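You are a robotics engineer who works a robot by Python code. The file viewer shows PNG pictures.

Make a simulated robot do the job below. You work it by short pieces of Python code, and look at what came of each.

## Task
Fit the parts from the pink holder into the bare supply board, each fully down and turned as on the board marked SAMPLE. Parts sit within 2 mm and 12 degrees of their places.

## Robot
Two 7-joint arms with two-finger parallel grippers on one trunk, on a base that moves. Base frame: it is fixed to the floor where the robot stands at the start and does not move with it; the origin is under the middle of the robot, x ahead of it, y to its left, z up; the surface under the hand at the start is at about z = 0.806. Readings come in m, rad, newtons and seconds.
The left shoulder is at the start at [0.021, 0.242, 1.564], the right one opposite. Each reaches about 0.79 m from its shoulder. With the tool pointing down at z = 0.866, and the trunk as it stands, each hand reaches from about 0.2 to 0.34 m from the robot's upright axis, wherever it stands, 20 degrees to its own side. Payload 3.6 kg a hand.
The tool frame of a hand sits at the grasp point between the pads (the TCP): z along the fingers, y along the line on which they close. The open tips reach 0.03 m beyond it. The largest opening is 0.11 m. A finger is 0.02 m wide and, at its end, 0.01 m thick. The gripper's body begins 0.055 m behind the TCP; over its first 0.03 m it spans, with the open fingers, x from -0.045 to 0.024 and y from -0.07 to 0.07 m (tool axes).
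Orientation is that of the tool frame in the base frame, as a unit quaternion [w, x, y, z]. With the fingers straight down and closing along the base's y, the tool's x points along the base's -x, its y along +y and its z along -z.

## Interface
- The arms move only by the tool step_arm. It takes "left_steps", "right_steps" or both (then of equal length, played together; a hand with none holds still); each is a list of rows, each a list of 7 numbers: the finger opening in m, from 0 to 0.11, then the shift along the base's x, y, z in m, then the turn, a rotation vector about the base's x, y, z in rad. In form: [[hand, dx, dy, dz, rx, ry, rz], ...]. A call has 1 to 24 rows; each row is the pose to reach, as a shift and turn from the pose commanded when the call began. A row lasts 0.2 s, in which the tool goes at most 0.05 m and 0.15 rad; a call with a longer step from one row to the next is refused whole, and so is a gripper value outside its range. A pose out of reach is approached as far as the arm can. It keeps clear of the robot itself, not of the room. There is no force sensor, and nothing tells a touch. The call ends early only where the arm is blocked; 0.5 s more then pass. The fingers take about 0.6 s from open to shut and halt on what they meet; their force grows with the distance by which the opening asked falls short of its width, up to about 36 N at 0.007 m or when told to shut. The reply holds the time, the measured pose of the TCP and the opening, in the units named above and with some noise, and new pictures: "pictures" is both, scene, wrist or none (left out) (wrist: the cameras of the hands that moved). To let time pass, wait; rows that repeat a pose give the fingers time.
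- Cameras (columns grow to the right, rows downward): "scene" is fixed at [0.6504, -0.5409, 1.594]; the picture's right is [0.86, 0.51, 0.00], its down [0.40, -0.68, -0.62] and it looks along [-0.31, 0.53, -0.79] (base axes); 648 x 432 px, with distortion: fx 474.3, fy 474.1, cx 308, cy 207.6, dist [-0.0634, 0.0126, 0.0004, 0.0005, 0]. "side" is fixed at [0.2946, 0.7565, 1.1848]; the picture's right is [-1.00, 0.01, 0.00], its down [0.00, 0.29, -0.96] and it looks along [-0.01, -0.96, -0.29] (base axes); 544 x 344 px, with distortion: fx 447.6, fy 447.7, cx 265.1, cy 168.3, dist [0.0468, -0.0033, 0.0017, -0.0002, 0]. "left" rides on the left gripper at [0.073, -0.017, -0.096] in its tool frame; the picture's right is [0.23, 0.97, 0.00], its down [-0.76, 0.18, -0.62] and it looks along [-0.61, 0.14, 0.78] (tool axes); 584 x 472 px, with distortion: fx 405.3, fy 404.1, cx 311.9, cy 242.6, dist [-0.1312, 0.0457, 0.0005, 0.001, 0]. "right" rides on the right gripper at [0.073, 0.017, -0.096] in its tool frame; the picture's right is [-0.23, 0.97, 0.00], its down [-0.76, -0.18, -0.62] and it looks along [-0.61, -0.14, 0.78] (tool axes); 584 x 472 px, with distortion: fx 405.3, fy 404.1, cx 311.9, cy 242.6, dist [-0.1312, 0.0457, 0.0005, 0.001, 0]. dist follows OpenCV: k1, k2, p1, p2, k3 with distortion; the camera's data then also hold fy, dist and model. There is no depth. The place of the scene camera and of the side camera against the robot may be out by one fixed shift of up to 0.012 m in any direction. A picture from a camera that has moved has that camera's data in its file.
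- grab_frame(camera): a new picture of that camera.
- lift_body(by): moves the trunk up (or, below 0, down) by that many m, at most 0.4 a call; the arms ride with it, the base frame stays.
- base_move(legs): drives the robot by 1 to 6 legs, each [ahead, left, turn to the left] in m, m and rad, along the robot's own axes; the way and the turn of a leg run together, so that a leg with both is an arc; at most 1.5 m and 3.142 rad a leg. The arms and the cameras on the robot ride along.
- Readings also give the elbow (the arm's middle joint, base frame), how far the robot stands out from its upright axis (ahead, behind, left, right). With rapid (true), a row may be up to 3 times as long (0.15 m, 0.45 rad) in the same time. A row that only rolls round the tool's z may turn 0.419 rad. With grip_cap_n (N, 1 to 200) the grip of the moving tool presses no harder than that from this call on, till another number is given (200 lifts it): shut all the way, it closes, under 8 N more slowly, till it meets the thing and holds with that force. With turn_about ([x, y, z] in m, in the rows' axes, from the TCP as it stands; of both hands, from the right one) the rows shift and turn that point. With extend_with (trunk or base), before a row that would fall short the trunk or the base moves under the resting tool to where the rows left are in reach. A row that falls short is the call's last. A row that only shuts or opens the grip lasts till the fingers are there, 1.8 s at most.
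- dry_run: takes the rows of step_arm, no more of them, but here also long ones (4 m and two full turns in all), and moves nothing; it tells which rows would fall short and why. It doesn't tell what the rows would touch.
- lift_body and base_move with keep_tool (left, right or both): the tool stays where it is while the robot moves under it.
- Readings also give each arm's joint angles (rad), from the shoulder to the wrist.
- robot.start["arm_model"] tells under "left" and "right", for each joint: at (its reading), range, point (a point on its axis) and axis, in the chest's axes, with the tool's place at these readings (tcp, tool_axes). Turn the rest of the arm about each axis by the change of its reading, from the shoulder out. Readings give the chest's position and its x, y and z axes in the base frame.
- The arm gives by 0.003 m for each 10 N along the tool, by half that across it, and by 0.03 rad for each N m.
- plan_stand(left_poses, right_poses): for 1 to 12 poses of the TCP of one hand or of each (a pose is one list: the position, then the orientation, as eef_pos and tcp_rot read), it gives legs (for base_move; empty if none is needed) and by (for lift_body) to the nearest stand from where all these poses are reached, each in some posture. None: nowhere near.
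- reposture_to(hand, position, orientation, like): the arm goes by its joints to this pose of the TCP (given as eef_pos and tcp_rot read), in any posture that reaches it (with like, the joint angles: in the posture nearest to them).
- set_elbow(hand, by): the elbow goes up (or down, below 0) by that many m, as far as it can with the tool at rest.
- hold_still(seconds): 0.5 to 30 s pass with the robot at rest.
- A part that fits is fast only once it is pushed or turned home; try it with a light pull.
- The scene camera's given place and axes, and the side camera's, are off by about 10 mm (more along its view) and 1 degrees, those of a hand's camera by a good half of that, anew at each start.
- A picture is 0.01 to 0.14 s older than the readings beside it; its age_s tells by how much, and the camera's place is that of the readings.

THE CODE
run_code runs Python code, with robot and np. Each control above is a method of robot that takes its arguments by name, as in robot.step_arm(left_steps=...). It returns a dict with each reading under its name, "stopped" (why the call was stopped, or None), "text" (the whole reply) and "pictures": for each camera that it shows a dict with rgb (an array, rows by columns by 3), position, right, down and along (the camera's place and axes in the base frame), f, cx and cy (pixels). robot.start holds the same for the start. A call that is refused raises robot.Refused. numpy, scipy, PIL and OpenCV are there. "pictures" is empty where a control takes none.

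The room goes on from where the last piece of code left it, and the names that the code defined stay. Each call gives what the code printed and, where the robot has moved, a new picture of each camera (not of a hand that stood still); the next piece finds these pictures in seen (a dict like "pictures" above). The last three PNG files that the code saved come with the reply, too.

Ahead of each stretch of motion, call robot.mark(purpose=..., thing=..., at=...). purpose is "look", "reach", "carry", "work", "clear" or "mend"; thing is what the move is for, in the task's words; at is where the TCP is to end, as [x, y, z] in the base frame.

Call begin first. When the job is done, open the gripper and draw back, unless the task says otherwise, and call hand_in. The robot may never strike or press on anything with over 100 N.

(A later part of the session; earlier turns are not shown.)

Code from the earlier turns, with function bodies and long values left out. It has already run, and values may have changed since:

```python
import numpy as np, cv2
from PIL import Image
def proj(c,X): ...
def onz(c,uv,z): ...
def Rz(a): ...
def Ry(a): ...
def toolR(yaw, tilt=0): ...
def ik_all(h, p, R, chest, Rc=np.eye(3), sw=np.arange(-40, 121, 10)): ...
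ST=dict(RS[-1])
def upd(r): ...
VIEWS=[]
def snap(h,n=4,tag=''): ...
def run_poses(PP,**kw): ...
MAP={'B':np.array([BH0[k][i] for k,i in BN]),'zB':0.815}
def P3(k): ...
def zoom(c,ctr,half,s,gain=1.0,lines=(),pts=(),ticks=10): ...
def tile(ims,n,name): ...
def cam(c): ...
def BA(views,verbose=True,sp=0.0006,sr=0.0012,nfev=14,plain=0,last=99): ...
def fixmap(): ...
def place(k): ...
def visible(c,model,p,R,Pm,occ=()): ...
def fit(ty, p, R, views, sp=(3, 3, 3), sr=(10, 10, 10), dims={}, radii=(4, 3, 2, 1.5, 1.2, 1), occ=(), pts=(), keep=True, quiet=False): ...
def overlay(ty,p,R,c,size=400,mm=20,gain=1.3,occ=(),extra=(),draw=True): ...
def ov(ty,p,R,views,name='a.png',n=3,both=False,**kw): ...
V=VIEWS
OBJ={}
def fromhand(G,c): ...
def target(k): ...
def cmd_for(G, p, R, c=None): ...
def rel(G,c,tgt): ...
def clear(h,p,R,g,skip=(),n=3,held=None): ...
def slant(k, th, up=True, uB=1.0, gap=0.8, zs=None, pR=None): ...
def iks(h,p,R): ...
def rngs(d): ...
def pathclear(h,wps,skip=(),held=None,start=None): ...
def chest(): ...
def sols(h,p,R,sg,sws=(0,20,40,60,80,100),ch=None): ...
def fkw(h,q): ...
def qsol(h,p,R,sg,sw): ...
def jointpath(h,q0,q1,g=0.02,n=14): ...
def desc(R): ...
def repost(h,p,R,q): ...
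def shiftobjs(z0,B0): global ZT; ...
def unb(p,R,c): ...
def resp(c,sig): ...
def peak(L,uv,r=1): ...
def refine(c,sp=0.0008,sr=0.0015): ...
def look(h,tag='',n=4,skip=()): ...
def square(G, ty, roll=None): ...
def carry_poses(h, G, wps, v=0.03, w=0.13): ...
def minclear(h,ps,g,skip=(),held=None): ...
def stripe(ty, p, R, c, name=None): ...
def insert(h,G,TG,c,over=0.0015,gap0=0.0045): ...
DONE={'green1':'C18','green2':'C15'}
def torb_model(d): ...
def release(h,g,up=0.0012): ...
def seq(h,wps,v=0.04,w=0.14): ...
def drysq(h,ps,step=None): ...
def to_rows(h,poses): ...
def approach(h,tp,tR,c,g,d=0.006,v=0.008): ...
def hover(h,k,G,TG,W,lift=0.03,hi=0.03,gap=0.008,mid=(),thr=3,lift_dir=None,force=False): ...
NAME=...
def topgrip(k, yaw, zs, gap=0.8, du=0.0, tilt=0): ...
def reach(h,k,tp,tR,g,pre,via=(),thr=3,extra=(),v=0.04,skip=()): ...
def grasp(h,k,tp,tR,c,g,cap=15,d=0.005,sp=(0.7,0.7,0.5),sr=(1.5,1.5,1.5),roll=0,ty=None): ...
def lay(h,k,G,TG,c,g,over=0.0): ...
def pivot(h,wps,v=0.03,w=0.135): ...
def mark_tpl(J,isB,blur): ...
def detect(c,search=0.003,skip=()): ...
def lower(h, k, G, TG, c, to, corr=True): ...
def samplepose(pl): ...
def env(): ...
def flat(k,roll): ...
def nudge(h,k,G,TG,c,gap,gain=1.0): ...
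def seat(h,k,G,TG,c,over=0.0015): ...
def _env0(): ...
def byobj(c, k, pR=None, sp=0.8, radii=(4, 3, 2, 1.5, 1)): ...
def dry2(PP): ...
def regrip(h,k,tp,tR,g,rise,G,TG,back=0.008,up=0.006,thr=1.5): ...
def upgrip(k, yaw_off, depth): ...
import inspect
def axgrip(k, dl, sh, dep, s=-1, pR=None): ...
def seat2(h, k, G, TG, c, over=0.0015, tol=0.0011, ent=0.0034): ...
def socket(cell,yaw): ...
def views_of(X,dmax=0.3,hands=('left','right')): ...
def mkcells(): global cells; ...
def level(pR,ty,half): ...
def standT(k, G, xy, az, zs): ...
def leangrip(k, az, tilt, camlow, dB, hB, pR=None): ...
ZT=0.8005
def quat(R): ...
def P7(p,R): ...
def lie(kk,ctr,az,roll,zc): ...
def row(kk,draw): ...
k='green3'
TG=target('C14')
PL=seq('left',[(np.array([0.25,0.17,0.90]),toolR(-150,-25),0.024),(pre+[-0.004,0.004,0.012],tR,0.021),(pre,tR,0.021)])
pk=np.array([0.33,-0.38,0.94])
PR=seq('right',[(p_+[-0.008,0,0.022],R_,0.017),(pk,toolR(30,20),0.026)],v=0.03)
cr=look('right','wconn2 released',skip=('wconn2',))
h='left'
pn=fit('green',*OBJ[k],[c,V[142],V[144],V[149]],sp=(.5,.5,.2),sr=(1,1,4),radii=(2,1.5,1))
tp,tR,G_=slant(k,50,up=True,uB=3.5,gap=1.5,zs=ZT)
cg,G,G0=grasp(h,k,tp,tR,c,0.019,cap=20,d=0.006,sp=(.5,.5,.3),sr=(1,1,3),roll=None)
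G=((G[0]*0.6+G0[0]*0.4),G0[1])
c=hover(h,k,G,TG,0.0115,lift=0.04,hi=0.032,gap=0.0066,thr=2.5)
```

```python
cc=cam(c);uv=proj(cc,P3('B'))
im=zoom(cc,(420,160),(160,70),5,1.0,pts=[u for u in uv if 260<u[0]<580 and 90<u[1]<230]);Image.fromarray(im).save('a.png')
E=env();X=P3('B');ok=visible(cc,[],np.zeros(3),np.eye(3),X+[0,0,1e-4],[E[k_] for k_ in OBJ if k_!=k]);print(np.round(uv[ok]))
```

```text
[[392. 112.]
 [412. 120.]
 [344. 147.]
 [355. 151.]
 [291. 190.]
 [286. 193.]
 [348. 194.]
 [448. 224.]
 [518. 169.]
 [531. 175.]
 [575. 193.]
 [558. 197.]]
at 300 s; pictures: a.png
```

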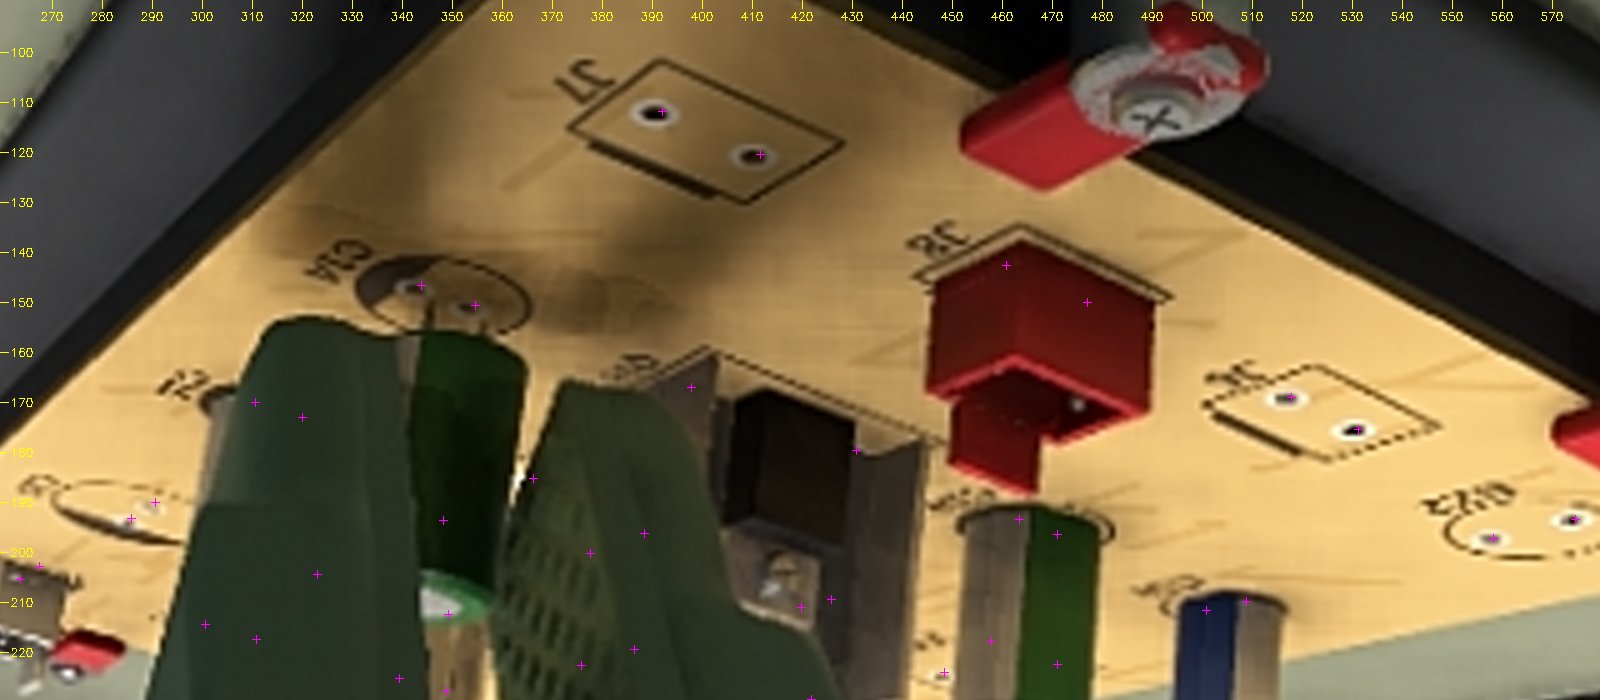

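```python
src=inspect.getsource(detect).replace("T,hx,hy=mark_tpl(J,isB,blur)","T,hx,hy=(mark_tplL if c['hand']=='left' and isB else mark_tpl)(J,isB,blur)").replace("2 if isB else 0].copy()","(1 if c['hand']=='left' else 2) if isB else 0].copy()")
src2=inspect.getsource(mark_tpl).replace('def mark_tpl','def mark_tplL').replace("np.where(r<0.58,0.1,np.where(r<1.4,1.0,0.55))","np.where(r<0.72,0.0,np.where(r<1.4,1.0,0.85))")
SRC={'detect':src,'mark_tplL':src2};exec(src2);exec(src)
detect(c,skip=(k,));refine(c);print(c['obs'].keys());rel(G,c,TG)
ov('green',*fromhand(G,c),[c],size=600,mm=18,extra=[np.array([np.r_[q,MAP['zB']],np.r_[q,MAP['zB']+0.0015]]) for q in place('C14')])
```

```text
v165 left 4 marks med 0.07 dp [ 0.46  0.08 -0.34] sd [0.15 0.22 0.15] true-cmd [ 1.14  0.75 -1.27] [-0.06  0.14 -0.  ]
dict_keys([('B', 0), ('B', 1), ('B', 38), ('B', 39)])
  part-target mm [1.06 0.72 5.33] deg [-0.1  0.1 -0. ]
at 300 s; pictures: a.png
```

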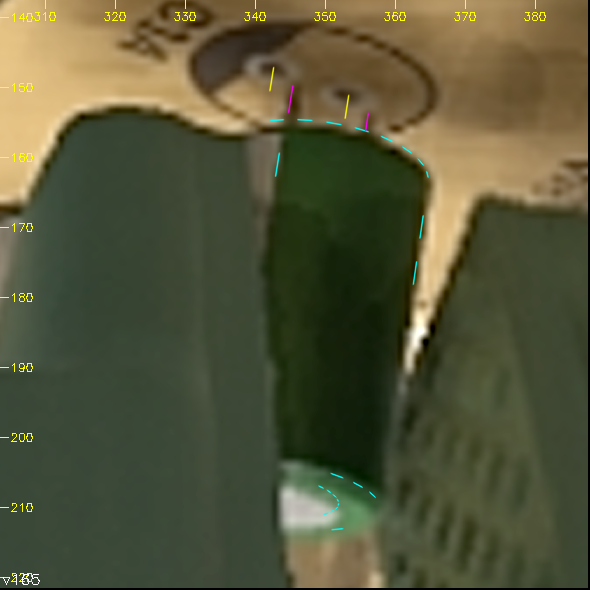

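```python
cc=cam(c);X=P3('B');uv=proj(cc,X);idx=[i for i in range(len(X)) if ok[i]]
def tplv(J,r0,ring,out,blur,ro=2.0):
    ro*=1e-3;hx=int(np.ceil(np.linalg.norm(J[0])*ro))+1;hy=int(np.ceil(np.linalg.norm(J[1])*ro))+1;S=4;pad=3
    xs=(np.arange((2*(hx+pad)+1)*S)+0.5)/S-0.5-hx-pad;ys=(np.arange((2*(hy+pad)+1)*S)+0.5)/S-0.5-hy-pad;U=np.stack(np.meshgrid(xs,ys),-1);r=np.linalg.norm(U@np.linalg.inv(J).T,axis=-1)*1e3
    T=np.where(r<r0,0.0,np.where(r<1.4,ring,out));T=cv2.GaussianBlur(T.astype(np.float32),(0,0),blur*S);T=cv2.resize(T,None,fx=1/S,fy=1/S,interpolation=cv2.INTER_AREA)
    return T[pad:-pad,pad:-pad].copy(),hx,hy
im=cv2.copyMakeBorder(c['rgb'].astype(np.float32),60,60,60,60,cv2.BORDER_REPLICATE)
for ch,r0,out,bl,ro in ((1,.72,.85,.45,2),(1,.72,1,.3,1.5),(1,.8,1,.3,1.3),(0,.8,1,.3,1.3),(2,.7,.55,.3,2),(2,.7,.6,.3,1.5)):
    L=[]
    for i in idx:
        J=(proj(cc,[X[i]+[1e-3,0,0],X[i]+[0,1e-3,0]])-uv[i]).T/1e-3;T,hx,hy=tplv(J,r0,1,out,bl,ro);x,y=np.round(uv[i]).astype(int)+60
        N=cv2.matchTemplate(im[y-hy-1:y+hy+2,x-hx-1:x+hx+2,ch].copy(),T,cv2.TM_CCOEFF_NORMED);L.append(round(float(N.max()),2))
    print(ch,r0,out,bl,ro,L)
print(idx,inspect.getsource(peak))
```

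```text
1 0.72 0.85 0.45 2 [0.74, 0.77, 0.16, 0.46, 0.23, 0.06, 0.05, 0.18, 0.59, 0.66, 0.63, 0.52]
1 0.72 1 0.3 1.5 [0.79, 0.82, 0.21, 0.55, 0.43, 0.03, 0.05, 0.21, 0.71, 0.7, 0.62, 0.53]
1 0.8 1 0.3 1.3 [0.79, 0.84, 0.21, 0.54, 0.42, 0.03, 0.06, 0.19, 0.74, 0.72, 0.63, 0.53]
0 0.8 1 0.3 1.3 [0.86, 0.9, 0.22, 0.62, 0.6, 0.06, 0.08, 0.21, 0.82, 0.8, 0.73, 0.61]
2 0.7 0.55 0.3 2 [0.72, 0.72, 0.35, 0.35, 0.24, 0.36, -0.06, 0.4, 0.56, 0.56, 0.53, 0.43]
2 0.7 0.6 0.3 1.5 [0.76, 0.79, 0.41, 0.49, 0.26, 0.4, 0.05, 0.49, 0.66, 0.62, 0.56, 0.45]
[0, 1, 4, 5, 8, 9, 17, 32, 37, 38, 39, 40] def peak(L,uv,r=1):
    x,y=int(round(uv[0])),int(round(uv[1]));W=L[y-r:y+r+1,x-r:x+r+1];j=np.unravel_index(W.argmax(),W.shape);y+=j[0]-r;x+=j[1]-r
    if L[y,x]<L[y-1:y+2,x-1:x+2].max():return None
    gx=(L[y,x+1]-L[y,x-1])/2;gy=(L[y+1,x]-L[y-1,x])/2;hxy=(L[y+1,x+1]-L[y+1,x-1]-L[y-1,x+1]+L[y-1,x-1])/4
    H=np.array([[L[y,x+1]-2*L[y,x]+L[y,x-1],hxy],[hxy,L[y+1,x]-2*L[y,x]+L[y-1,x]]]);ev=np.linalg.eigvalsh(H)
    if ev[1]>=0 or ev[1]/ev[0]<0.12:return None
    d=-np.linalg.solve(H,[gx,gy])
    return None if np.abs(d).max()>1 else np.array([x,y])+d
at 300 s; pictures: none, as the robot has not moved
```

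```python
def mark_tplL(J,isB,blur): return tplv(J,0.8,1,1,0.35,1.3)
src=SRC['detect'].replace("(1 if c['hand']=='left' else 2)","(0 if c['hand']=='left' else 2)");SRC['detect']=src;exec(src)
SRC['peak']=inspect.getsource(peak).replace('<0.12','<0.07');exec(SRC['peak'])
detect(c,skip=(k,));refine(c);print(list(c['obs']))
c,ok=seat2(h,k,G,TG,c);print(ok)
ov('green',*fromhand(G,c),[c],both=True,size=450,mm=18)
```

```text
v165 left 6 marks med 0.10 dp [ 0.53 -0.01 -0.4 ] sd [0.11 0.17 0.12] true-cmd [ 1.22  0.65 -1.33] [-0.06  0.12  0.03]
[('B', 0), ('B', 1), ('B', 5), ('B', 37), ('B', 38), ('B', 39)]
  part-target mm [1.16 0.62 5.28] deg [-0.1  0.1  0. ]
left t 301.7 pos [ 0.2901 -0.1291  0.8505] err mm [ 1.  -0.2  0.2] rot err deg [-0.06  0.18  0.03] grip 0.011 q [0.096, -0.051, -0.85, 1.431, 0.679, -1.058, -0.335] chest [0.0136, -0.0009, 1.3533]
v166 left 6 marks med 0.15 dp [-0.44 -0.18 -0.36] sd [0.11 0.13 0.1 ] true-cmd [ 0.58 -0.36 -0.21] [-0.02  0.17  0.09]
  part-target mm [-0.52 -0.92  3.7 ] deg [-0.   0.2  0.1]
left t 302.6 pos [ 0.2908 -0.1281  0.8502] err mm [ 1.1 -0.4  0.3] rot err deg [-0.23  0.13 -0.05] grip 0.011 q [0.101, -0.047, -0.848, 1.428, 0.689, -1.052, -0.342] chest [0.0154, -0.0005, 1.3531]
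v167 left 7 marks med 0.08 dp [-0.1  -0.34 -0.39] sd [0.1  0.12 0.09] true-cmd [ 0.95 -0.7  -0.14] [-0.21  0.24 -0.02]
  part-target mm [ 0.43 -0.2   3.44] deg [-0.2  0.2 -0. ]
left t 303.6 pos [ 0.2902 -0.1285  0.8486] err mm [ 1.2 -1.1 -0.9] rot err deg [-0.07  0.05  0.17] grip 0.011 q [0.098, -0.047, -0.85, 1.428, 0.682, -1.049, -0.34] chest [0.0155, -0.0004, 1.3531]
v168 left 7 marks med 0.12 dp [-0.26 -0.4   0.43] sd [0.1  0.12 0.09] true-cmd [ 0.9  -1.47 -0.52] [-0.04  0.11  0.14]
  part-target mm [-0.18 -0.54  2.61] deg [-0.   0.1  0.1]
left t 304.5 pos [ 0.2905 -0.1289  0.8465] err mm [ 1.3 -2.   1.1] rot err deg [-0.55 -0.04  0.08] grip 0.011 q [0.099, -0.044, -0.852, 1.415, 0.689, -1.026, -0.358] chest [0.0155, -0.0009, 1.353]
v169 left 7 marks med 0.13 dp [-0.55  0.32 -0.53] sd [0.1  0.12 0.09] true-cmd [ 0.73 -1.69  0.52] [-0.53  0.05  0.07]
  part-target mm [-0.17 -0.51 -0.27] deg [-0.5  0.1  0.1]
True
at 305 s; pictures: scene, left, side, a.png
```

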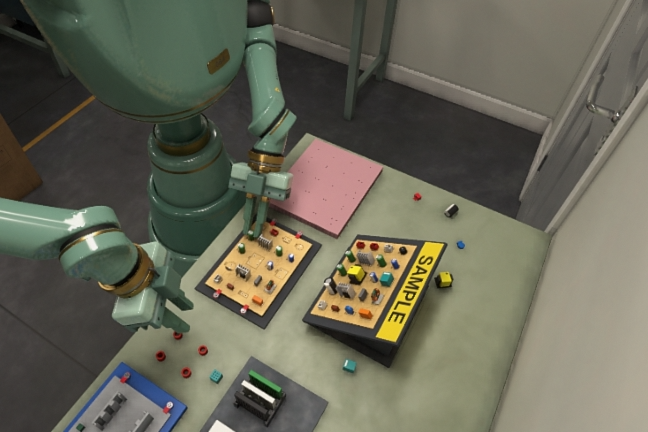

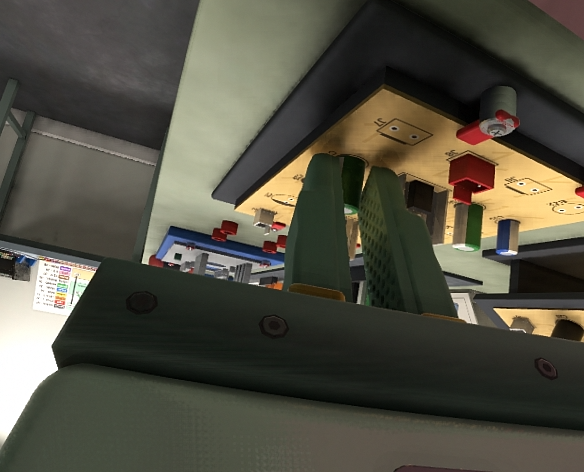

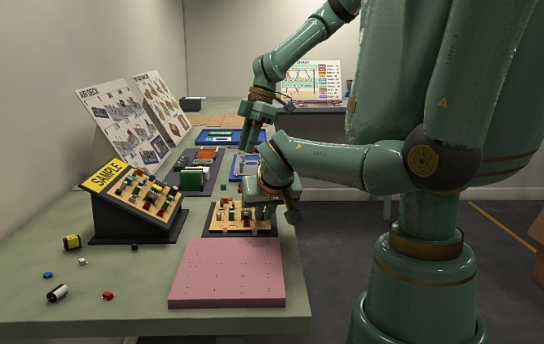

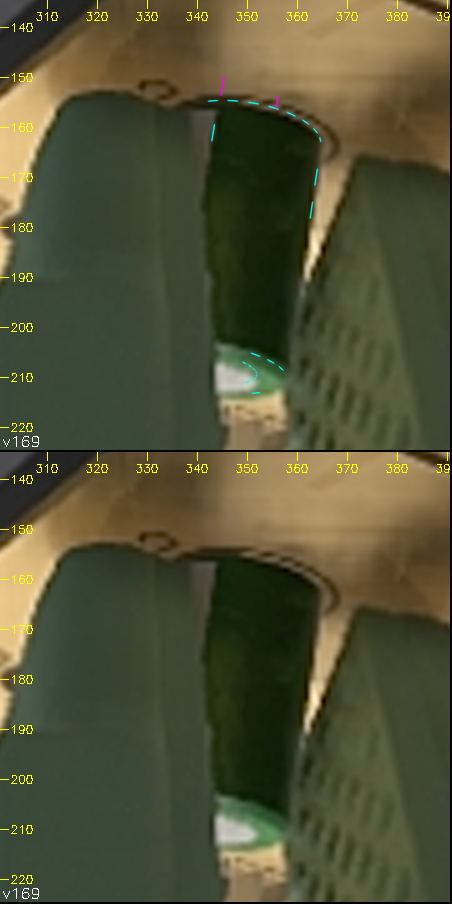

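```python
DONE['green3']='C14';OBJ['green3']=TG
for c_ in V:
    if c_['hand']=='left' and c_['i'] in (160,162,164): detect(c_,skip=('green3',));refine(c_)
z0,B0=MAP['zB'],MAP['B'].mean(0).copy();BA(VIEWS,last=0);fixmap();shiftobjs(z0,B0);mkcells()
def big(c_,g=1.8,s=1.5):
    im=cv2.resize(c_['rgb'],None,fx=s,fy=s,interpolation=cv2.INTER_CUBIC);im=(255*(im/255.)**(1/g)).astype(np.uint8);cv2.putText(im,'v%d'%c_['i'],(5,20),0,0.7,(255,255,0),2);return im
tile([big(V[i]) for i in (149,160,162,153)],2,'a.png')
tile([big(V[i]) for i in (0,1)],2,'b.png')
```

```text
v160: no marks
v162 left 12 marks med 0.07 dp [0.05 0.77 0.29] sd [0.08 0.08 0.16] true-cmd [0.63 0.9  1.63] [-0.35  0.09 -0.05]
v164 left 10 marks med 0.05 dp [-1.6  -0.24  0.45] sd [0.08 0.06 0.15] true-cmd [0.19 0.83 1.12] [-0.19  0.06 -0.17]
it 3 cost 1374.9 n 5547
mount L [  0.28 -13.9  -10.02] [ 0.63 -0.26 -0.83] sd [0.19 0.17 0.22]
mount R [-4.54  2.4  -1.58] [-0.01  0.38  0.06] sd [0.07 0.06 0.12]
finger [-0.1526  0.8267 -0.9981] z [0.8136 0.816 ] [0.105  0.1081] B0 [ 0.2925 -0.1161] H2 [0.4124 0.0061] xy sd [0.0646 0.0623]
shift [ 0.0053 -0.0163  0.0555]
at 305 s; pictures: a.png, b.png
```

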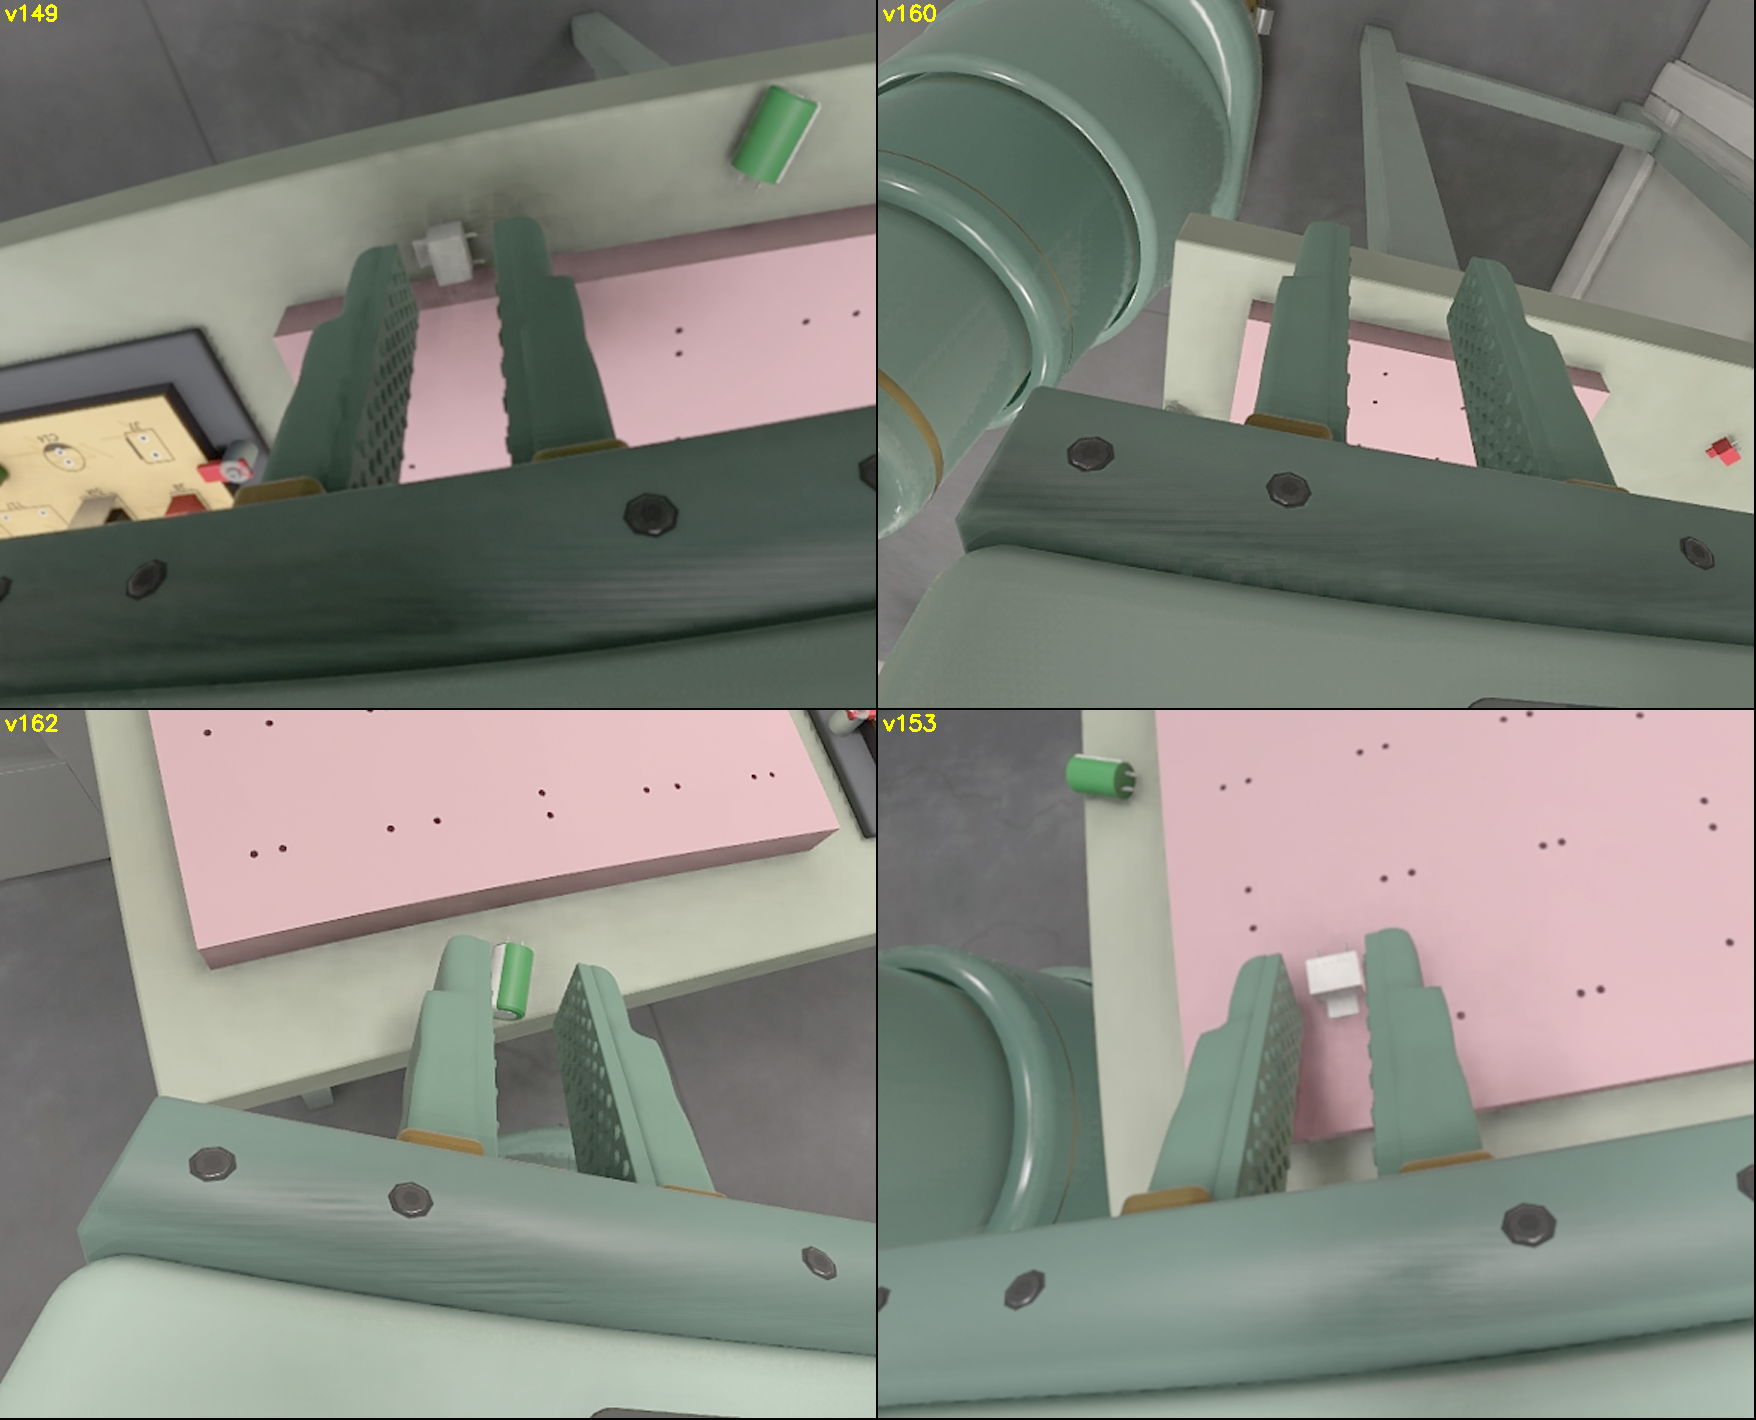

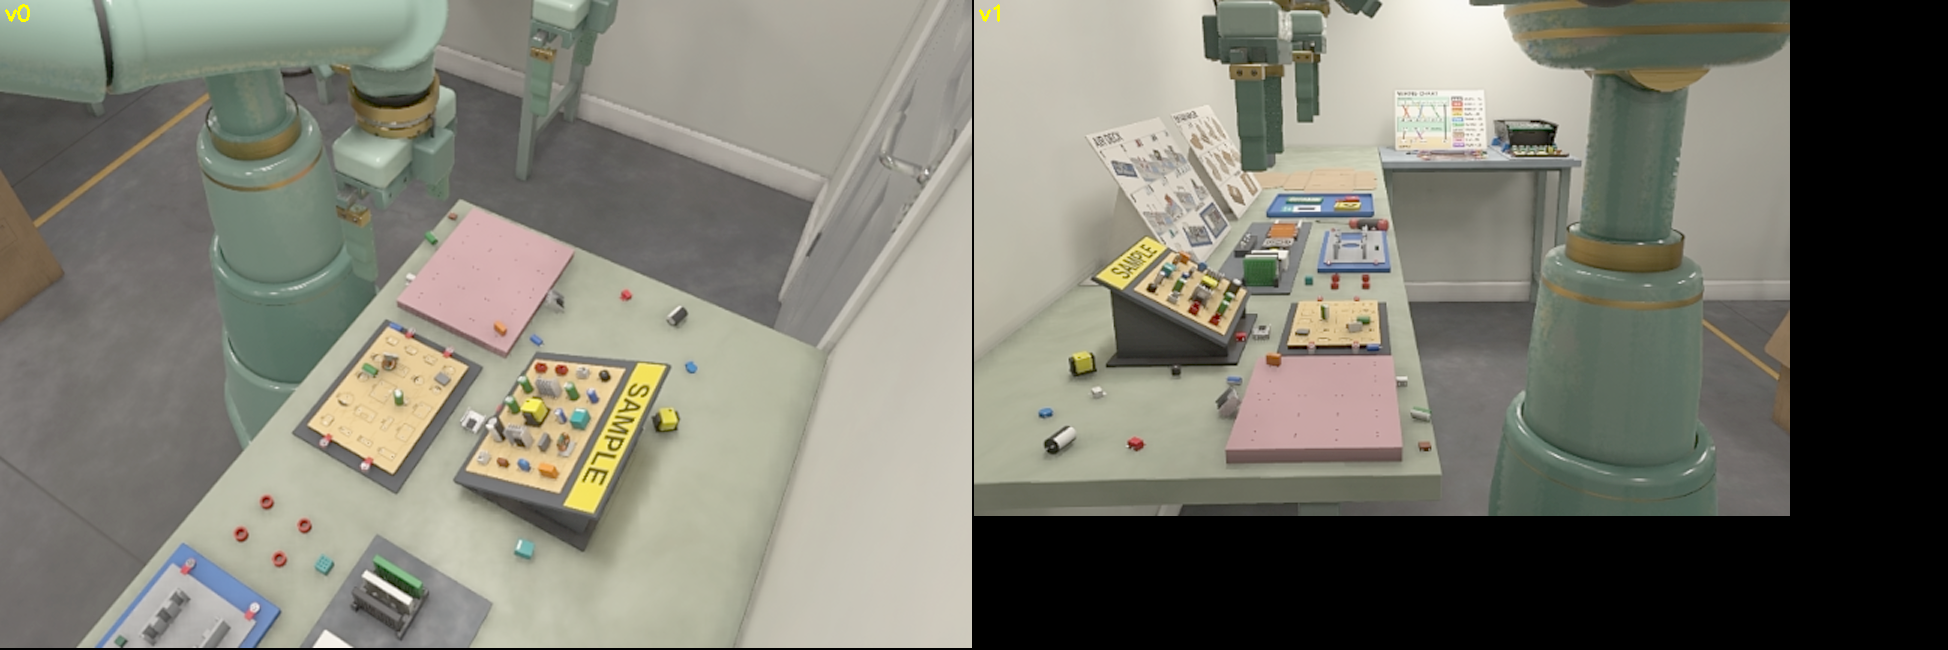

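```python
print('leg foot',onz(cam(V[160]),np.array([325.,22]),0.0),onz(cam(V[160]),np.array([343.,22]),0.0),onz(cam(V[149]),np.array([383.,15]),0.0),onz(cam(V[162]),np.array([210.,264]),0.0))
print('base rim',onz(cam(V[160]),np.array([256.,40]),0.15),onz(cam(V[160]),np.array([245.,140]),0.15))
cs=snap('side',2,'side');cc=cam(cs)
def ony(cc,uv,y):
    a=onz(cc,np.array(uv,float),0.0).ravel();o=cc['position'];t=(y-o[1])/(a[1]-o[1]);return o+t*(a-o)
for nm,uv in (('col top',(378,250)),('col2',(368,300)),('rim',(344,305)),('rim3',(343,335)),('chest low',(360,172)),('chest front',(345,130)),('chest front2',(352,60)),('neck',(400,205)),('ring',(388,236))): print(nm,np.round(ony(cc,uv,0.0),3))
im=big(cs,1.5,2.5);Image.fromarray(im).save('a.png')
E=env()
for nm in ('standbase','other','carrier','table'):
    print(nm,[(pr[0],np.round(pr[1]-pr[2],3).tolist(),np.round(pr[1]+pr[2],3).tolist()) for pr in E[nm][0] if pr[0]=='box'],E[nm][1])
```

```text
leg foot [[0.3284 0.1578 0.    ]] [[0.369  0.1681 0.    ]] [[0.3354 0.1379 0.    ]] [[0.3274 0.1617 0.    ]]
base rim [[0.1919 0.114  0.15  ]] [[ 0.2039 -0.1125  0.15  ]]
col top [0.084 0.    0.813]
col2 [0.097 0.    0.711]
rim [0.142 0.    0.701]
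rim3 [0.141 0.    0.636]
chest low [0.124 0.    0.961]
chest front [0.153 0.    1.036]
chest front2 [0.147 0.    1.151]
neck [0.05 0.   0.9 ]
ring [0.067 0.    0.841]
standbase [('box', [0.465, -0.241, 0.801], [0.636, -0.062, 0.805]), ('box', [0.484, -0.238, 0.801], [0.625, -0.064, 0.833]), ('box', [0.56, -0.238, 0.801], [0.625, -0.064, 0.88])] [0. 0. 0.]
other [('box', [0.425, -0.7, 0.801], [0.58, -0.342, 0.807]), ('box', [0.435, -0.425, 0.801], [0.51, -0.358, 0.856]), ('box', [0.283, -0.432, 0.801], [0.36, -0.365, 0.815]), ('box', [0.382, -0.412, 0.801], [0.406, -0.388, 0.817]), ('box', [0.24, -0.7, 0.801], [0.43, -0.475, 0.846])] [0. 0. 0.]
carrier [('box', [0.264, -0.291, 0.801], [0.418, -0.084, 0.805])] [0. 0. 0.]
table [('box', [0.227, -1.0, 0.771], [0.9, 0.181, 0.801])] [0. 0. 0.]
at 305 s; pictures: a.png
```

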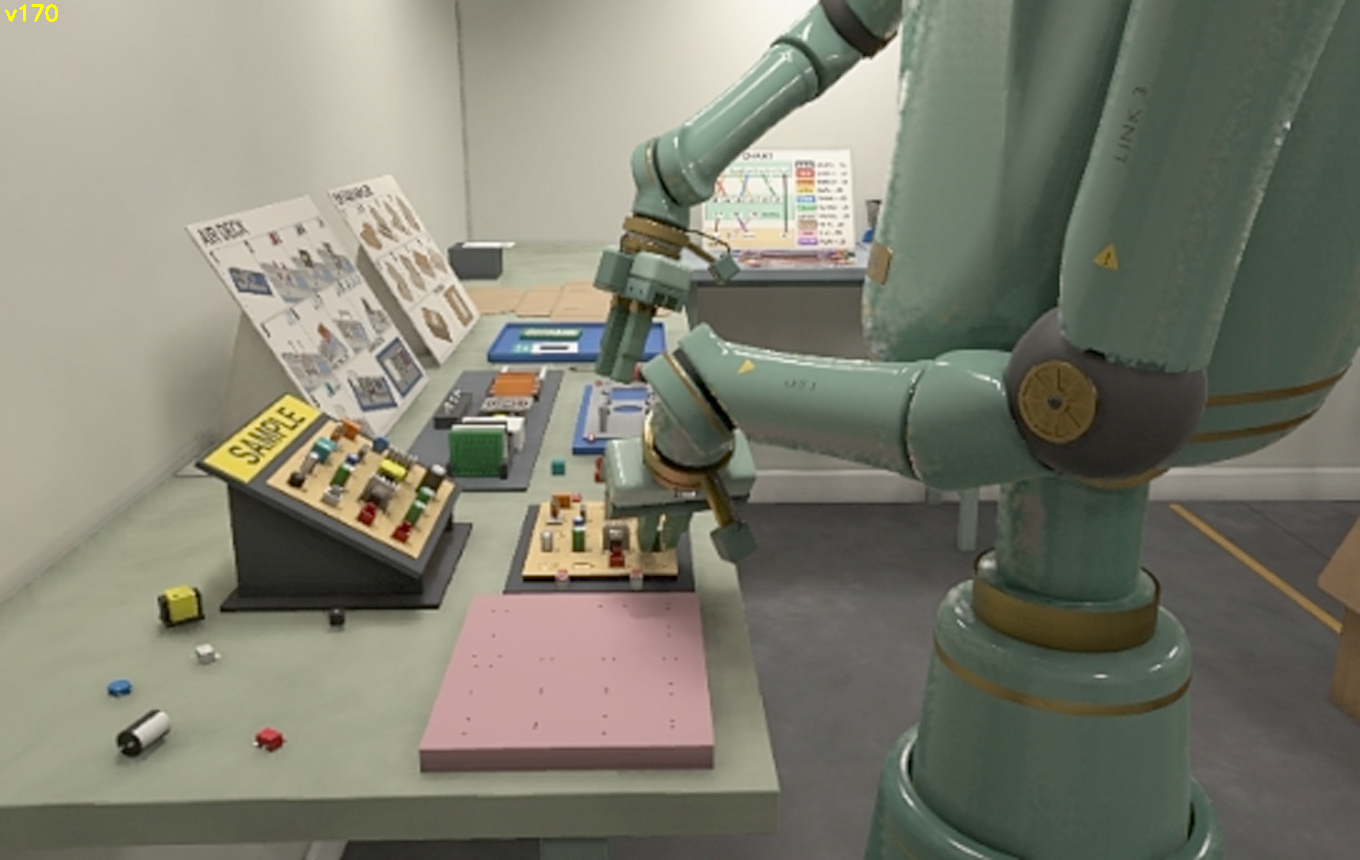

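```python
def rep(tag,h,k,tp,tR,G_,g,TGs=(),gi=None,dz=0.0):
    print(tag,desc(tR),clear(h,tp,tR,g,(k,),2))
    for T_ in TGs:
        ip,iR=cmd_for(G_,*T_);print('        ->',desc(iR),clear(h,ip+[0,0,dz],iR,gi or g-0.003,(k,),3))
k='rconn2'
for up in (True,False): rep(k,'left',k,*slant(k,52,up=up,uB=-0.4,gap=0.9,zs=ZT),0.019,[target('J7')],0.0165,0.001)
k='wconn1'
for th in (30,52):
  for up in (True,False): rep(k,'left',k,*slant(k,th,up=up,uB=-0.4,gap=0.9,zs=ZT),0.019,[target('J6')],0.0165,0.001)
k='bigcap'
for th,uB in ((35,4),(45,4),(45,9),(55,9)):
  for up in (True,False): rep(k+str((th,uB)),'right',k,*slant(k,th,up=up,uB=uB,gap=3,zs=ZT),0.025,[target('C20')],0.021)
k='buzz'
for az,tl in ((90,25),(90,35),(70,30),(110,30)):
  for cl in (True,False): rep(k,'left',k,*leangrip(k,az,tl,cl,7.5,2.0),0.019,[(target('BZ')[0],Rz(0))],0.0155)
k='trafo'
for tl in (30,40,50):
  for cl in (True,False): rep(k,'left',k,*leangrip(k,125.9,tl,cl,9,6.0),0.034,[target('T17')],0.031)
k='relay'
for tl in (15,25,35):
  for cl in (True,False): rep(k,'right',k,*leangrip(k,-81,tl,cl,8.5,2.5),0.026,[target('K12')],0.0225)
```

```text
rconn2 lean az -127 tilt 52 cam az 53 [(0.9, 'f:table'), (22.0, 'b:holder')]
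        -> lean az 90 tilt 38 cam az 90 [(-0.3, 'f:clamps'), (0.6, 'f:board'), (5.2, 'f:rconn1')]
rconn2 lean az -127 tilt 52 cam az -127 [(0.9, 'f:table'), (7.5, 'b:holder')]
        -> lean az 90 tilt 38 cam az -90 [(-0.3, 'f:clamps'), (0.6, 'f:board'), (5.2, 'f:rconn1')]
wconn1 lean az -144 tilt 30 cam az 36 [(-12.0, 'b:standbase'), (-4.7, 'b:stand')]
        -> lean az 90 tilt 60 cam az 90 [(-7.7, 'b:holder'), (0.6, 'f:board'), (1.6, 'f:clamps')]
wconn1 lean az -144 tilt 30 cam az -144 [(-12.0, 'b:standbase'), (-5.4, 'b:stand')]
        -> lean az 90 tilt 60 cam az -90 [(0.6, 'f:board'), (1.6, 'f:clamps'), (5.3, 'f:rconn1')]
wconn1 lean az -144 tilt 52 cam az 36 [(-26.7, 'b:standbase'), (-4.7, 'b:stand')]
        -> lean az 90 tilt 38 cam az 90 [(-0.3, 'f:clamps'), (0.6, 'f:board'), (5.3, 'f:rconn1')]
wconn1 lean az -144 tilt 52 cam az -144 [(-26.7, 'b:standbase'), (-4.6, 'b:stand')]
        -> lean az 90 tilt 38 cam az -90 [(-0.3, 'f:clamps'), (0.6, 'f:board'), (5.3, 'f:rconn1')]
bigcap(35, 4) lean az -104 tilt 36 cam az 76 [(3.0, 'f:table'), (35.9, 'b:stand')]
        -> lean az -145 tilt 55 cam az -145 [(4.0, 'f:board'), (4.0, 'f:wconn2'), (5.2, 'f:hs1')]
bigcap(35, 4) lean az -104 tilt 36 cam az -104 [(3.0, 'f:table'), (25.0, 'b:stand')]
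        -> lean az -145 tilt 55 cam az 35 [(4.0, 'f:board'), (4.0, 'f:wconn2'), (5.2, 'f:hs1')]
bigcap(45, 4) lean az -104 tilt 46 cam az 76 [(3.0, 'f:table'), (8.5, 'b:stand')]
        -> lean az -145 tilt 45 cam az -145 [(4.0, 'f:board'), (4.3, 'f:wconn2'), (5.2, 'f:hs1')]
bigcap(45, 4) lean az -104 tilt 46 cam az -104 [(3.0, 'f:table'), (8.5, 'b:stand')]
        -> lean az -145 tilt 45 cam az 35 [(4.0, 'f:board'), (4.3, 'f:wconn2'), (5.2, 'f:hs1')]
bigcap(45, 9) lean az -104 tilt 46 cam az 76 [(3.0, 'f:table'), (5.9, 'b:stand')]
        -> lean az -145 tilt 45 cam az -145 [(5.3, 'f:hs1'), (6.8, 'f:wconn2'), (9.0, 'f:board')]
bigcap(45, 9) lean az -104 tilt 46 cam az -104 [(3.0, 'f:table'), (5.9, 'b:stand')]
        -> lean az -145 tilt 45 cam az 35 [(5.3, 'f:hs1'), (6.8, 'f:wconn2'), (9.0, 'f:board')]
bigcap(55, 9) lean az -104 tilt 56 cam az 76 [(-4.7, 'b:stand'), (3.0, 'f:table')]
        -> lean az -145 tilt 35 cam az -145 [(5.2, 'f:hs1'), (6.1, 'f:wconn2'), (9.0, 'f:board')]
bigcap(55, 9) lean az -104 tilt 56 cam az -104 [(-4.4, 'b:stand'), (-0.3, 'b:buzz')]
        -> lean az -145 tilt 35 cam az 35 [(5.2, 'f:hs1'), (6.1, 'f:wconn2'), (9.0, 'f:board')]
buzz lean az 90 tilt 25 cam az 90 [(6.4, 'f:table'), (17.3, 'f:stand')]
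        -> lean az 151 tilt 25 cam az 151 [(2.0, 'f:board'), (8.6, 'f:clamps'), (8.8, 'f:blue1')]
buzz lean az 90 tilt 25 cam az -90 [(6.4, 'f:table'), (17.3, 'f:stand')]
        -> lean az 151 tilt 25 cam az -29 [(2.0, 'f:board'), (8.6, 'f:clamps'), (8.8, 'f:blue1')]
buzz lean az 90 tilt 35 cam az 90 [(6.4, 'f:table'), (21.3, 'f:standbase')]
        -> lean az 151 tilt 35 cam az 151 [(2.0, 'f:board'), (7.7, 'f:clamps'), (9.8, 'f:blue1')]
buzz lean az 90 tilt 35 cam az -90 [(6.4, 'f:table'), (21.3, 'f:standbase')]
        -> lean az 151 tilt 35 cam az -29 [(2.0, 'f:board'), (7.7, 'f:clamps'), (9.8, 'f:blue1')]
buzz lean az 70 tilt 30 cam az 70 [(6.4, 'f:table'), (11.8, 'b:stand')]
        -> lean az 131 tilt 30 cam az 131 [(2.0, 'f:board'), (10.6, 'f:carrier'), (11.6, 'f:clamps')]
buzz lean az 70 tilt 30 cam az -110 [(6.4, 'f:table'), (11.8, 'b:stand')]
        -> lean az 131 tilt 30 cam az -49 [(2.0, 'f:board'), (10.6, 'f:carrier'), (11.6, 'f:clamps')]
buzz lean az 110 tilt 30 cam az 110 [(6.4, 'f:table'), (12.2, 'f:stand')]
        -> lean az 171 tilt 30 cam az 171 [(2.0, 'f:board'), (5.1, 'f:clamps'), (10.6, 'f:carrier')]
buzz lean az 110 tilt 30 cam az -70 [(6.4, 'f:table'), (12.2, 'f:stand')]
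        -> lean az 171 tilt 30 cam az -9 [(2.0, 'f:board'), (5.1, 'f:clamps'), (10.6, 'f:carrier')]
trafo lean az 126 tilt 30 cam az 126 [(-4.6, 'b:stand'), (6.4, 'f:standbase')]
        -> lean az -180 tilt 30 cam az 180 [(5.6, 'f:hs2'), (5.7, 'f:hs1'), (6.0, 'f:board')]
trafo lean az 126 tilt 30 cam az -54 [(-4.6, 'b:stand'), (6.4, 'f:standbase')]
        -> lean az -180 tilt 30 cam az -0 [(5.6, 'f:hs2'), (5.7, 'f:hs1'), (6.0, 'f:board')]
trafo lean az 126 tilt 40 cam az 126 [(-0.9, 'b:stand'), (9.3, 'f:standbase')]
        -> lean az -180 tilt 40 cam az 180 [(5.6, 'f:hs2'), (5.7, 'f:hs1'), (6.0, 'f:board')]
trafo lean az 126 tilt 40 cam az -54 [(-0.9, 'b:stand'), (9.3, 'f:standbase')]
        -> lean az -180 tilt 40 cam az -0 [(5.6, 'f:hs2'), (5.7, 'f:hs1'), (6.0, 'f:board')]
trafo lean az 126 tilt 50 cam az 126 [(5.9, 'b:stand'), (9.3, 'f:standbase')]
        -> lean az -180 tilt 50 cam az 180 [(5.0, 'f:green3'), (5.6, 'f:hs2'), (5.7, 'f:hs1')]
trafo lean az 126 tilt 50 cam az -54 [(5.9, 'b:stand'), (9.3, 'f:standbase')]
        -> lean az -180 tilt 50 cam az -0 [(5.0, 'f:green3'), (5.6, 'f:hs2'), (5.7, 'f:hs1')]
relay lean az -81 tilt 15 cam az -81 [(-4.2, 'b:stand'), (7.8, 'f:table')]
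        -> lean az -180 tilt 15 cam az -180 [(2.5, 'f:board'), (5.1, 'f:toroid'), (8.7, 'f:blue1')]
relay lean az -81 tilt 15 cam az 99 [(7.8, 'f:table'), (14.7, 'b:stand')]
        -> lean az -180 tilt 15 cam az 0 [(2.5, 'f:board'), (5.1, 'f:toroid'), (8.7, 'f:blue1')]
relay lean az -81 tilt 25 cam az -81 [(7.8, 'f:table'), (12.1, 'b:stand')]
        -> lean az -180 tilt 25 cam az -180 [(2.5, 'f:board'), (5.1, 'f:toroid'), (8.7, 'f:blue1')]
relay lean az -81 tilt 25 cam az 99 [(7.8, 'f:table'), (25.5, 'f:standbase')]
        -> lean az -180 tilt 25 cam az 0 [(2.5, 'f:board'), (5.1, 'f:toroid'), (8.7, 'f:blue1')]
relay lean az -81 tilt 35 cam az -81 [(7.8, 'f:table'), (17.2, 'b:other')]
        -> lean az -180 tilt 35 cam az -180 [(2.5, 'f:board'), (5.1, 'f:toroid'), (6.9, 'f:green1')]
relay lean az -81 tilt 35 cam az 99 [(7.8, 'f:table'), (17.2, 'b:other')]
        -> lean az -180 tilt 35 cam az 0 [(2.5, 'f:board'), (5.1, 'f:toroid'), (6.9, 'f:green1')]
at 305 s; pictures: none, as the robot has not moved
```

```python
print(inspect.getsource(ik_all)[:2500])
def endgrip(k,camaz_off,hB=2.1,tilt=0):
    p,R=OBJ[k];u=R[:,2];az=np.degrees(np.arctan2(u[1],u[0]));tR=toolR(az+camaz_off+180,tilt);tip=p+u*0.0025;tip[2]=ZT+hB*1e-3+0.01*abs(np.sin(np.radians(tilt)));tp=tip-0.03*tR[:,2];return tp,tR,(tR.T@(p-tp),tR.T@R)
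k='wconn1'
for th in (-20,-10,0):
  for up in (True,False): rep(k+str(th),'left',k,*slant(k,th,up=up,uB=-5 if th>=0 else -12,gap=0.9,zs=ZT),0.019)
k='mov'
for up in (True,False): rep(k,'left',k,*slant(k,0,up=up,uB=-2,gap=0.8,zs=ZT),0.021)
```

```text
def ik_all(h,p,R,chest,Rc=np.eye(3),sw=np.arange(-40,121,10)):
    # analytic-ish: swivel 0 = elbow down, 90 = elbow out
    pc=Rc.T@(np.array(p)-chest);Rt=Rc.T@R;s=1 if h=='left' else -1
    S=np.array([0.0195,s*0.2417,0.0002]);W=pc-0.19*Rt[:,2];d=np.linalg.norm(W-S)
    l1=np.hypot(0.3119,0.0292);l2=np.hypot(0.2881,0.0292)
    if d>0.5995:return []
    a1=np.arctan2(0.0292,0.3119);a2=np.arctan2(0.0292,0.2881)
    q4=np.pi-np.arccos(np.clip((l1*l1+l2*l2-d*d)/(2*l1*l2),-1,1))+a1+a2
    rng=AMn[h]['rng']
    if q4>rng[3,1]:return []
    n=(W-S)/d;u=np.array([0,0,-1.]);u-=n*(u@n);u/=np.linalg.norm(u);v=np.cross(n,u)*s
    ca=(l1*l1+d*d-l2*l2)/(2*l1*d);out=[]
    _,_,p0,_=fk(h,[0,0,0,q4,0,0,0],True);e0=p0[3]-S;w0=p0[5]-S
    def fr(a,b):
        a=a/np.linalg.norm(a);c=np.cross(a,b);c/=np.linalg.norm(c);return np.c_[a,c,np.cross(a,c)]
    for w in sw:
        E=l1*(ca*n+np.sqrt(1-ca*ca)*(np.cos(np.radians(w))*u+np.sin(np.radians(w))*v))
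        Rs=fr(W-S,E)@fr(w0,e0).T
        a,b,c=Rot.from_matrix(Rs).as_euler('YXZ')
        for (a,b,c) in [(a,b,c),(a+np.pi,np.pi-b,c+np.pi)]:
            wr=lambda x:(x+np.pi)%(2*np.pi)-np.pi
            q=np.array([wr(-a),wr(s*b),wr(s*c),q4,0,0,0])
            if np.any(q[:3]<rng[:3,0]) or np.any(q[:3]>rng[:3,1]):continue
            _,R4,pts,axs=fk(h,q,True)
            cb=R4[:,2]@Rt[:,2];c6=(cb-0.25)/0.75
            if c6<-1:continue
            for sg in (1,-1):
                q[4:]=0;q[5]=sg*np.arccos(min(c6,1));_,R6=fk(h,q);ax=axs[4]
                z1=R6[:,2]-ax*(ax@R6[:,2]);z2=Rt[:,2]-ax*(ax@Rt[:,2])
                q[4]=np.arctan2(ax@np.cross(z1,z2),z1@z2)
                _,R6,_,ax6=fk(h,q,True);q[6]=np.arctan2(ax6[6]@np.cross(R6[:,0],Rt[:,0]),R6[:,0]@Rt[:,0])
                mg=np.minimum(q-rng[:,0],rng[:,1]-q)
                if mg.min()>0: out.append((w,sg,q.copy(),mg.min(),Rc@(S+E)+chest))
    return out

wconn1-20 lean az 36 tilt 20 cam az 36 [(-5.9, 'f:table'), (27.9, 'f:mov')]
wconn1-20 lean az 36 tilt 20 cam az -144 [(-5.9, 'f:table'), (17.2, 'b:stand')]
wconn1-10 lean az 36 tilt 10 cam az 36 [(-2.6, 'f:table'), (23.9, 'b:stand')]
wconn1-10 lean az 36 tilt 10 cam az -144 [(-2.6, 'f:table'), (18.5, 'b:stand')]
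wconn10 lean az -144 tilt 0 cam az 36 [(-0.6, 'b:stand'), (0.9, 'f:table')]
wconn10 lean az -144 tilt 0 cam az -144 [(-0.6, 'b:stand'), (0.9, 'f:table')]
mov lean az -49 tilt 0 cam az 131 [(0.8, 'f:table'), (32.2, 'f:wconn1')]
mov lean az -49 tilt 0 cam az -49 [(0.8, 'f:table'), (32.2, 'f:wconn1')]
at 305 s; pictures: none, as the robot has not moved
```

```python
def ins(G_,pl,R=None):
    T_=target(pl);return cmd_for(G_,T_[0],T_[1] if R is None else R)
TASK={}
a=slant('rconn2',42,up=True,uB=-1,gap=0.9,zs=ZT);TASK['rconn2 pick']=('left',)+a[:2];TASK['J7']=('left',)+ins(a[2],'J7');TASK['J6']=('left',)+ins(a[2],'J6')
a=slant('wconn1',0,up=True,uB=-11,gap=0.9,zs=ZT);TASK['wconn1 pick']=('left',)+a[:2]
a=slant('mov',0,up=True,uB=-2,gap=0.9,zs=ZT);TASK['mov pick']=('left',)+a[:2]
a=leangrip('buzz',90,25,False,7.5,2.0);TASK['buzz pick']=('left',)+a[:2];TASK['BZ']=('left',)+ins(a[2],'BZ')
a=leangrip('trafo',125.9,50,False,9,6.0);TASK['trafo pick']=('left',)+a[:2]
a=slant('bigcap',38,up=True,uB=6,gap=3,zs=ZT);TASK['big pick']=('right',)+a[:2];TASK['C20']=('right',)+ins(a[2],'C20')
a=leangrip('relay',-81,22,False,8.5,2.5);TASK['relay pick']=('right',)+a[:2];TASK['K12']=('right',)+ins(a[2],'K12')
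TASK['T17 L']=('left',np.r_[target('T17')[0][:2],0.85],toolR(0));TASK['T17 R']=('right',np.r_[target('T17')[0][:2],0.85],toolR(0))
TASK['RV L']=('left',np.r_[target('RV')[0][:2],0.85]+[0,0.015,0],toolR(-90,15));TASK['RV R']=('right',np.r_[target('RV')[0][:2],0.85]+[0,0.015,0],toolR(90,-15))
def standpose(x,y,hd,dz):
    Rb=Rz(np.radians(hd));return np.array([x,y,0])+Rb@np.array([0.015,0,1.353+dz]),Rb@Ry(0.04)
def dist(hh,p,R,ch):
    s=1 if hh=='left' else -1;return np.linalg.norm(p-0.19*R[:,2]-(ch[0]+ch[1]@np.array([0.0195,s*0.2417,0])))
cands=[(0,0,0,0),(0.09,-0.06,0,0),(0.09,-0.06,0,-0.1),(0.09,-0.05,0,-0.14),(0.09,-0.05,-10,-0.1),(0.09,-0.05,-20,-0.05),(0.09,-0.05,10,-0.1),(0.04,0,0,-0.25)]
print(' '*14,*['%18s'%str(c_) for c_ in cands])
for nm,(hh,p,R) in TASK.items():
    row_=[]
    for c_ in cands:
        ch=standpose(*c_);o=[x for x in ik_all(hh,p,R,*ch,sw=np.arange(0,91,15)) if x[1]==-1]
        row_.append('%10.3f m%.2f n%d'%(dist(hh,p,R,ch),max([x[3] for x in o],default=0),len(o)))
    print('%-14s'%nm,*row_)
```

```text
(0, 0, 0, 0) (0.09, -0.06, 0, 0) (0.09, -0.06, 0, -0.1) (0.09, -0.05, 0, -0.14) (0.09, -0.05, -10, -0.1) (0.09, -0.05, -20, -0.05) (0.09, -0.05, 10, -0.1) (0.04, 0, 0, -0.25)
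rconn2 pick         0.605 m0.00 n0      0.525 m0.65 n7      0.458 m0.70 n7      0.439 m0.61 n7      0.431 m0.63 n7      0.436 m0.72 n7      0.493 m0.56 n7      0.455 m0.40 n4
J7                  0.503 m0.66 n7      0.441 m0.82 n7      0.358 m0.45 n7      0.331 m0.34 n7      0.340 m0.37 n7      0.366 m0.48 n8      0.384 m0.56 n7      0.322 m0.30 n7
J6                  0.537 m0.58 n7      0.468 m0.86 n7      0.390 m0.58 n7      0.366 m0.48 n7      0.367 m0.49 n7      0.385 m0.56 n7      0.421 m0.72 n7      0.366 m0.48 n7
wconn1 pick         0.709 m0.00 n0      0.618 m0.00 n0      0.571 m0.52 n7      0.559 m0.55 n7      0.535 m0.80 n7      0.522 m1.00 n7      0.611 m0.00 n0      0.595 m0.26 n7
mov pick            0.728 m0.00 n0      0.639 m0.00 n0      0.593 m0.45 n7      0.581 m0.52 n7      0.556 m0.81 n7      0.542 m1.02 n7      0.634 m0.00 n0      0.616 m0.00 n0
buzz pick           0.634 m0.00 n0      0.549 m0.55 n7      0.493 m0.31 n7      0.477 m0.23 n7      0.459 m0.31 n7      0.454 m0.41 n7      0.532 m0.38 n7      0.505 m0.07 n1
BZ                  0.533 m0.33 n7      0.457 m0.58 n7      0.391 m0.59 n7      0.375 m0.52 n7      0.373 m0.51 n7      0.384 m0.56 n7      0.420 m0.45 n7      0.400 m0.39 n7
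trafo pick          0.668 m0.00 n0      0.588 m0.55 n7      0.527 m0.37 n6      0.508 m0.31 n5      0.494 m0.39 n6      0.494 m0.65 n6      0.564 m0.46 n7      0.522 m0.08 n3
big pick            0.697 m0.00 n0      0.654 m0.00 n0      0.603 m0.00 n0      0.581 m0.25 n7      0.632 m0.00 n0      0.685 m0.00 n0      0.563 m0.26 n7      0.566 m0.22 n7
C20                 0.415 m0.70 n8      0.391 m0.59 n9      0.292 m0.18 n8      0.253 m0.04 n6      0.300 m0.22 n8      0.360 m0.46 n9      0.292 m0.09 n2      0.180 m0.00 n0
relay pick          0.660 m0.00 n0      0.577 m0.75 n7      0.525 m0.83 n7      0.510 m0.77 n7      0.564 m0.78 n7      0.624 m0.00 n0      0.491 m0.78 n7      0.535 m0.64 n6
K12                 0.430 m0.76 n7      0.392 m0.59 n7      0.313 m0.27 n7      0.282 m0.15 n7      0.337 m0.36 n7      0.398 m0.62 n7      0.284 m0.16 n7      0.250 m0.03 n4
T17 L               0.608 m0.00 n0      0.526 m0.20 n7      0.473 m0.23 n7      0.465 m0.20 n7      0.457 m0.35 n7      0.457 m0.49 n7      0.502 m0.07 n5      0.504 m0.03 n3
T17 R               0.433 m0.78 n7      0.390 m0.59 n7      0.316 m0.28 n7      0.287 m0.17 n4      0.343 m0.39 n7      0.404 m0.64 n7      0.284 m0.16 n7      0.268 m0.10 n3
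RV L                0.626 m0.00 n0      0.543 m0.16 n7      0.491 m0.21 n7      0.482 m0.18 n6      0.473 m0.34 n7      0.472 m0.48 n7      0.521 m0.03 n4      0.521 m0.01 n2
RV R                0.453 m0.88 n7      0.406 m0.66 n7      0.334 m0.35 n4      0.306 m0.24 n3      0.362 m0.46 n4      0.423 m0.73 n7      0.301 m0.22 n4      0.290 m0.18 n2
at 305 s; pictures: none, as the robot has not moved
```

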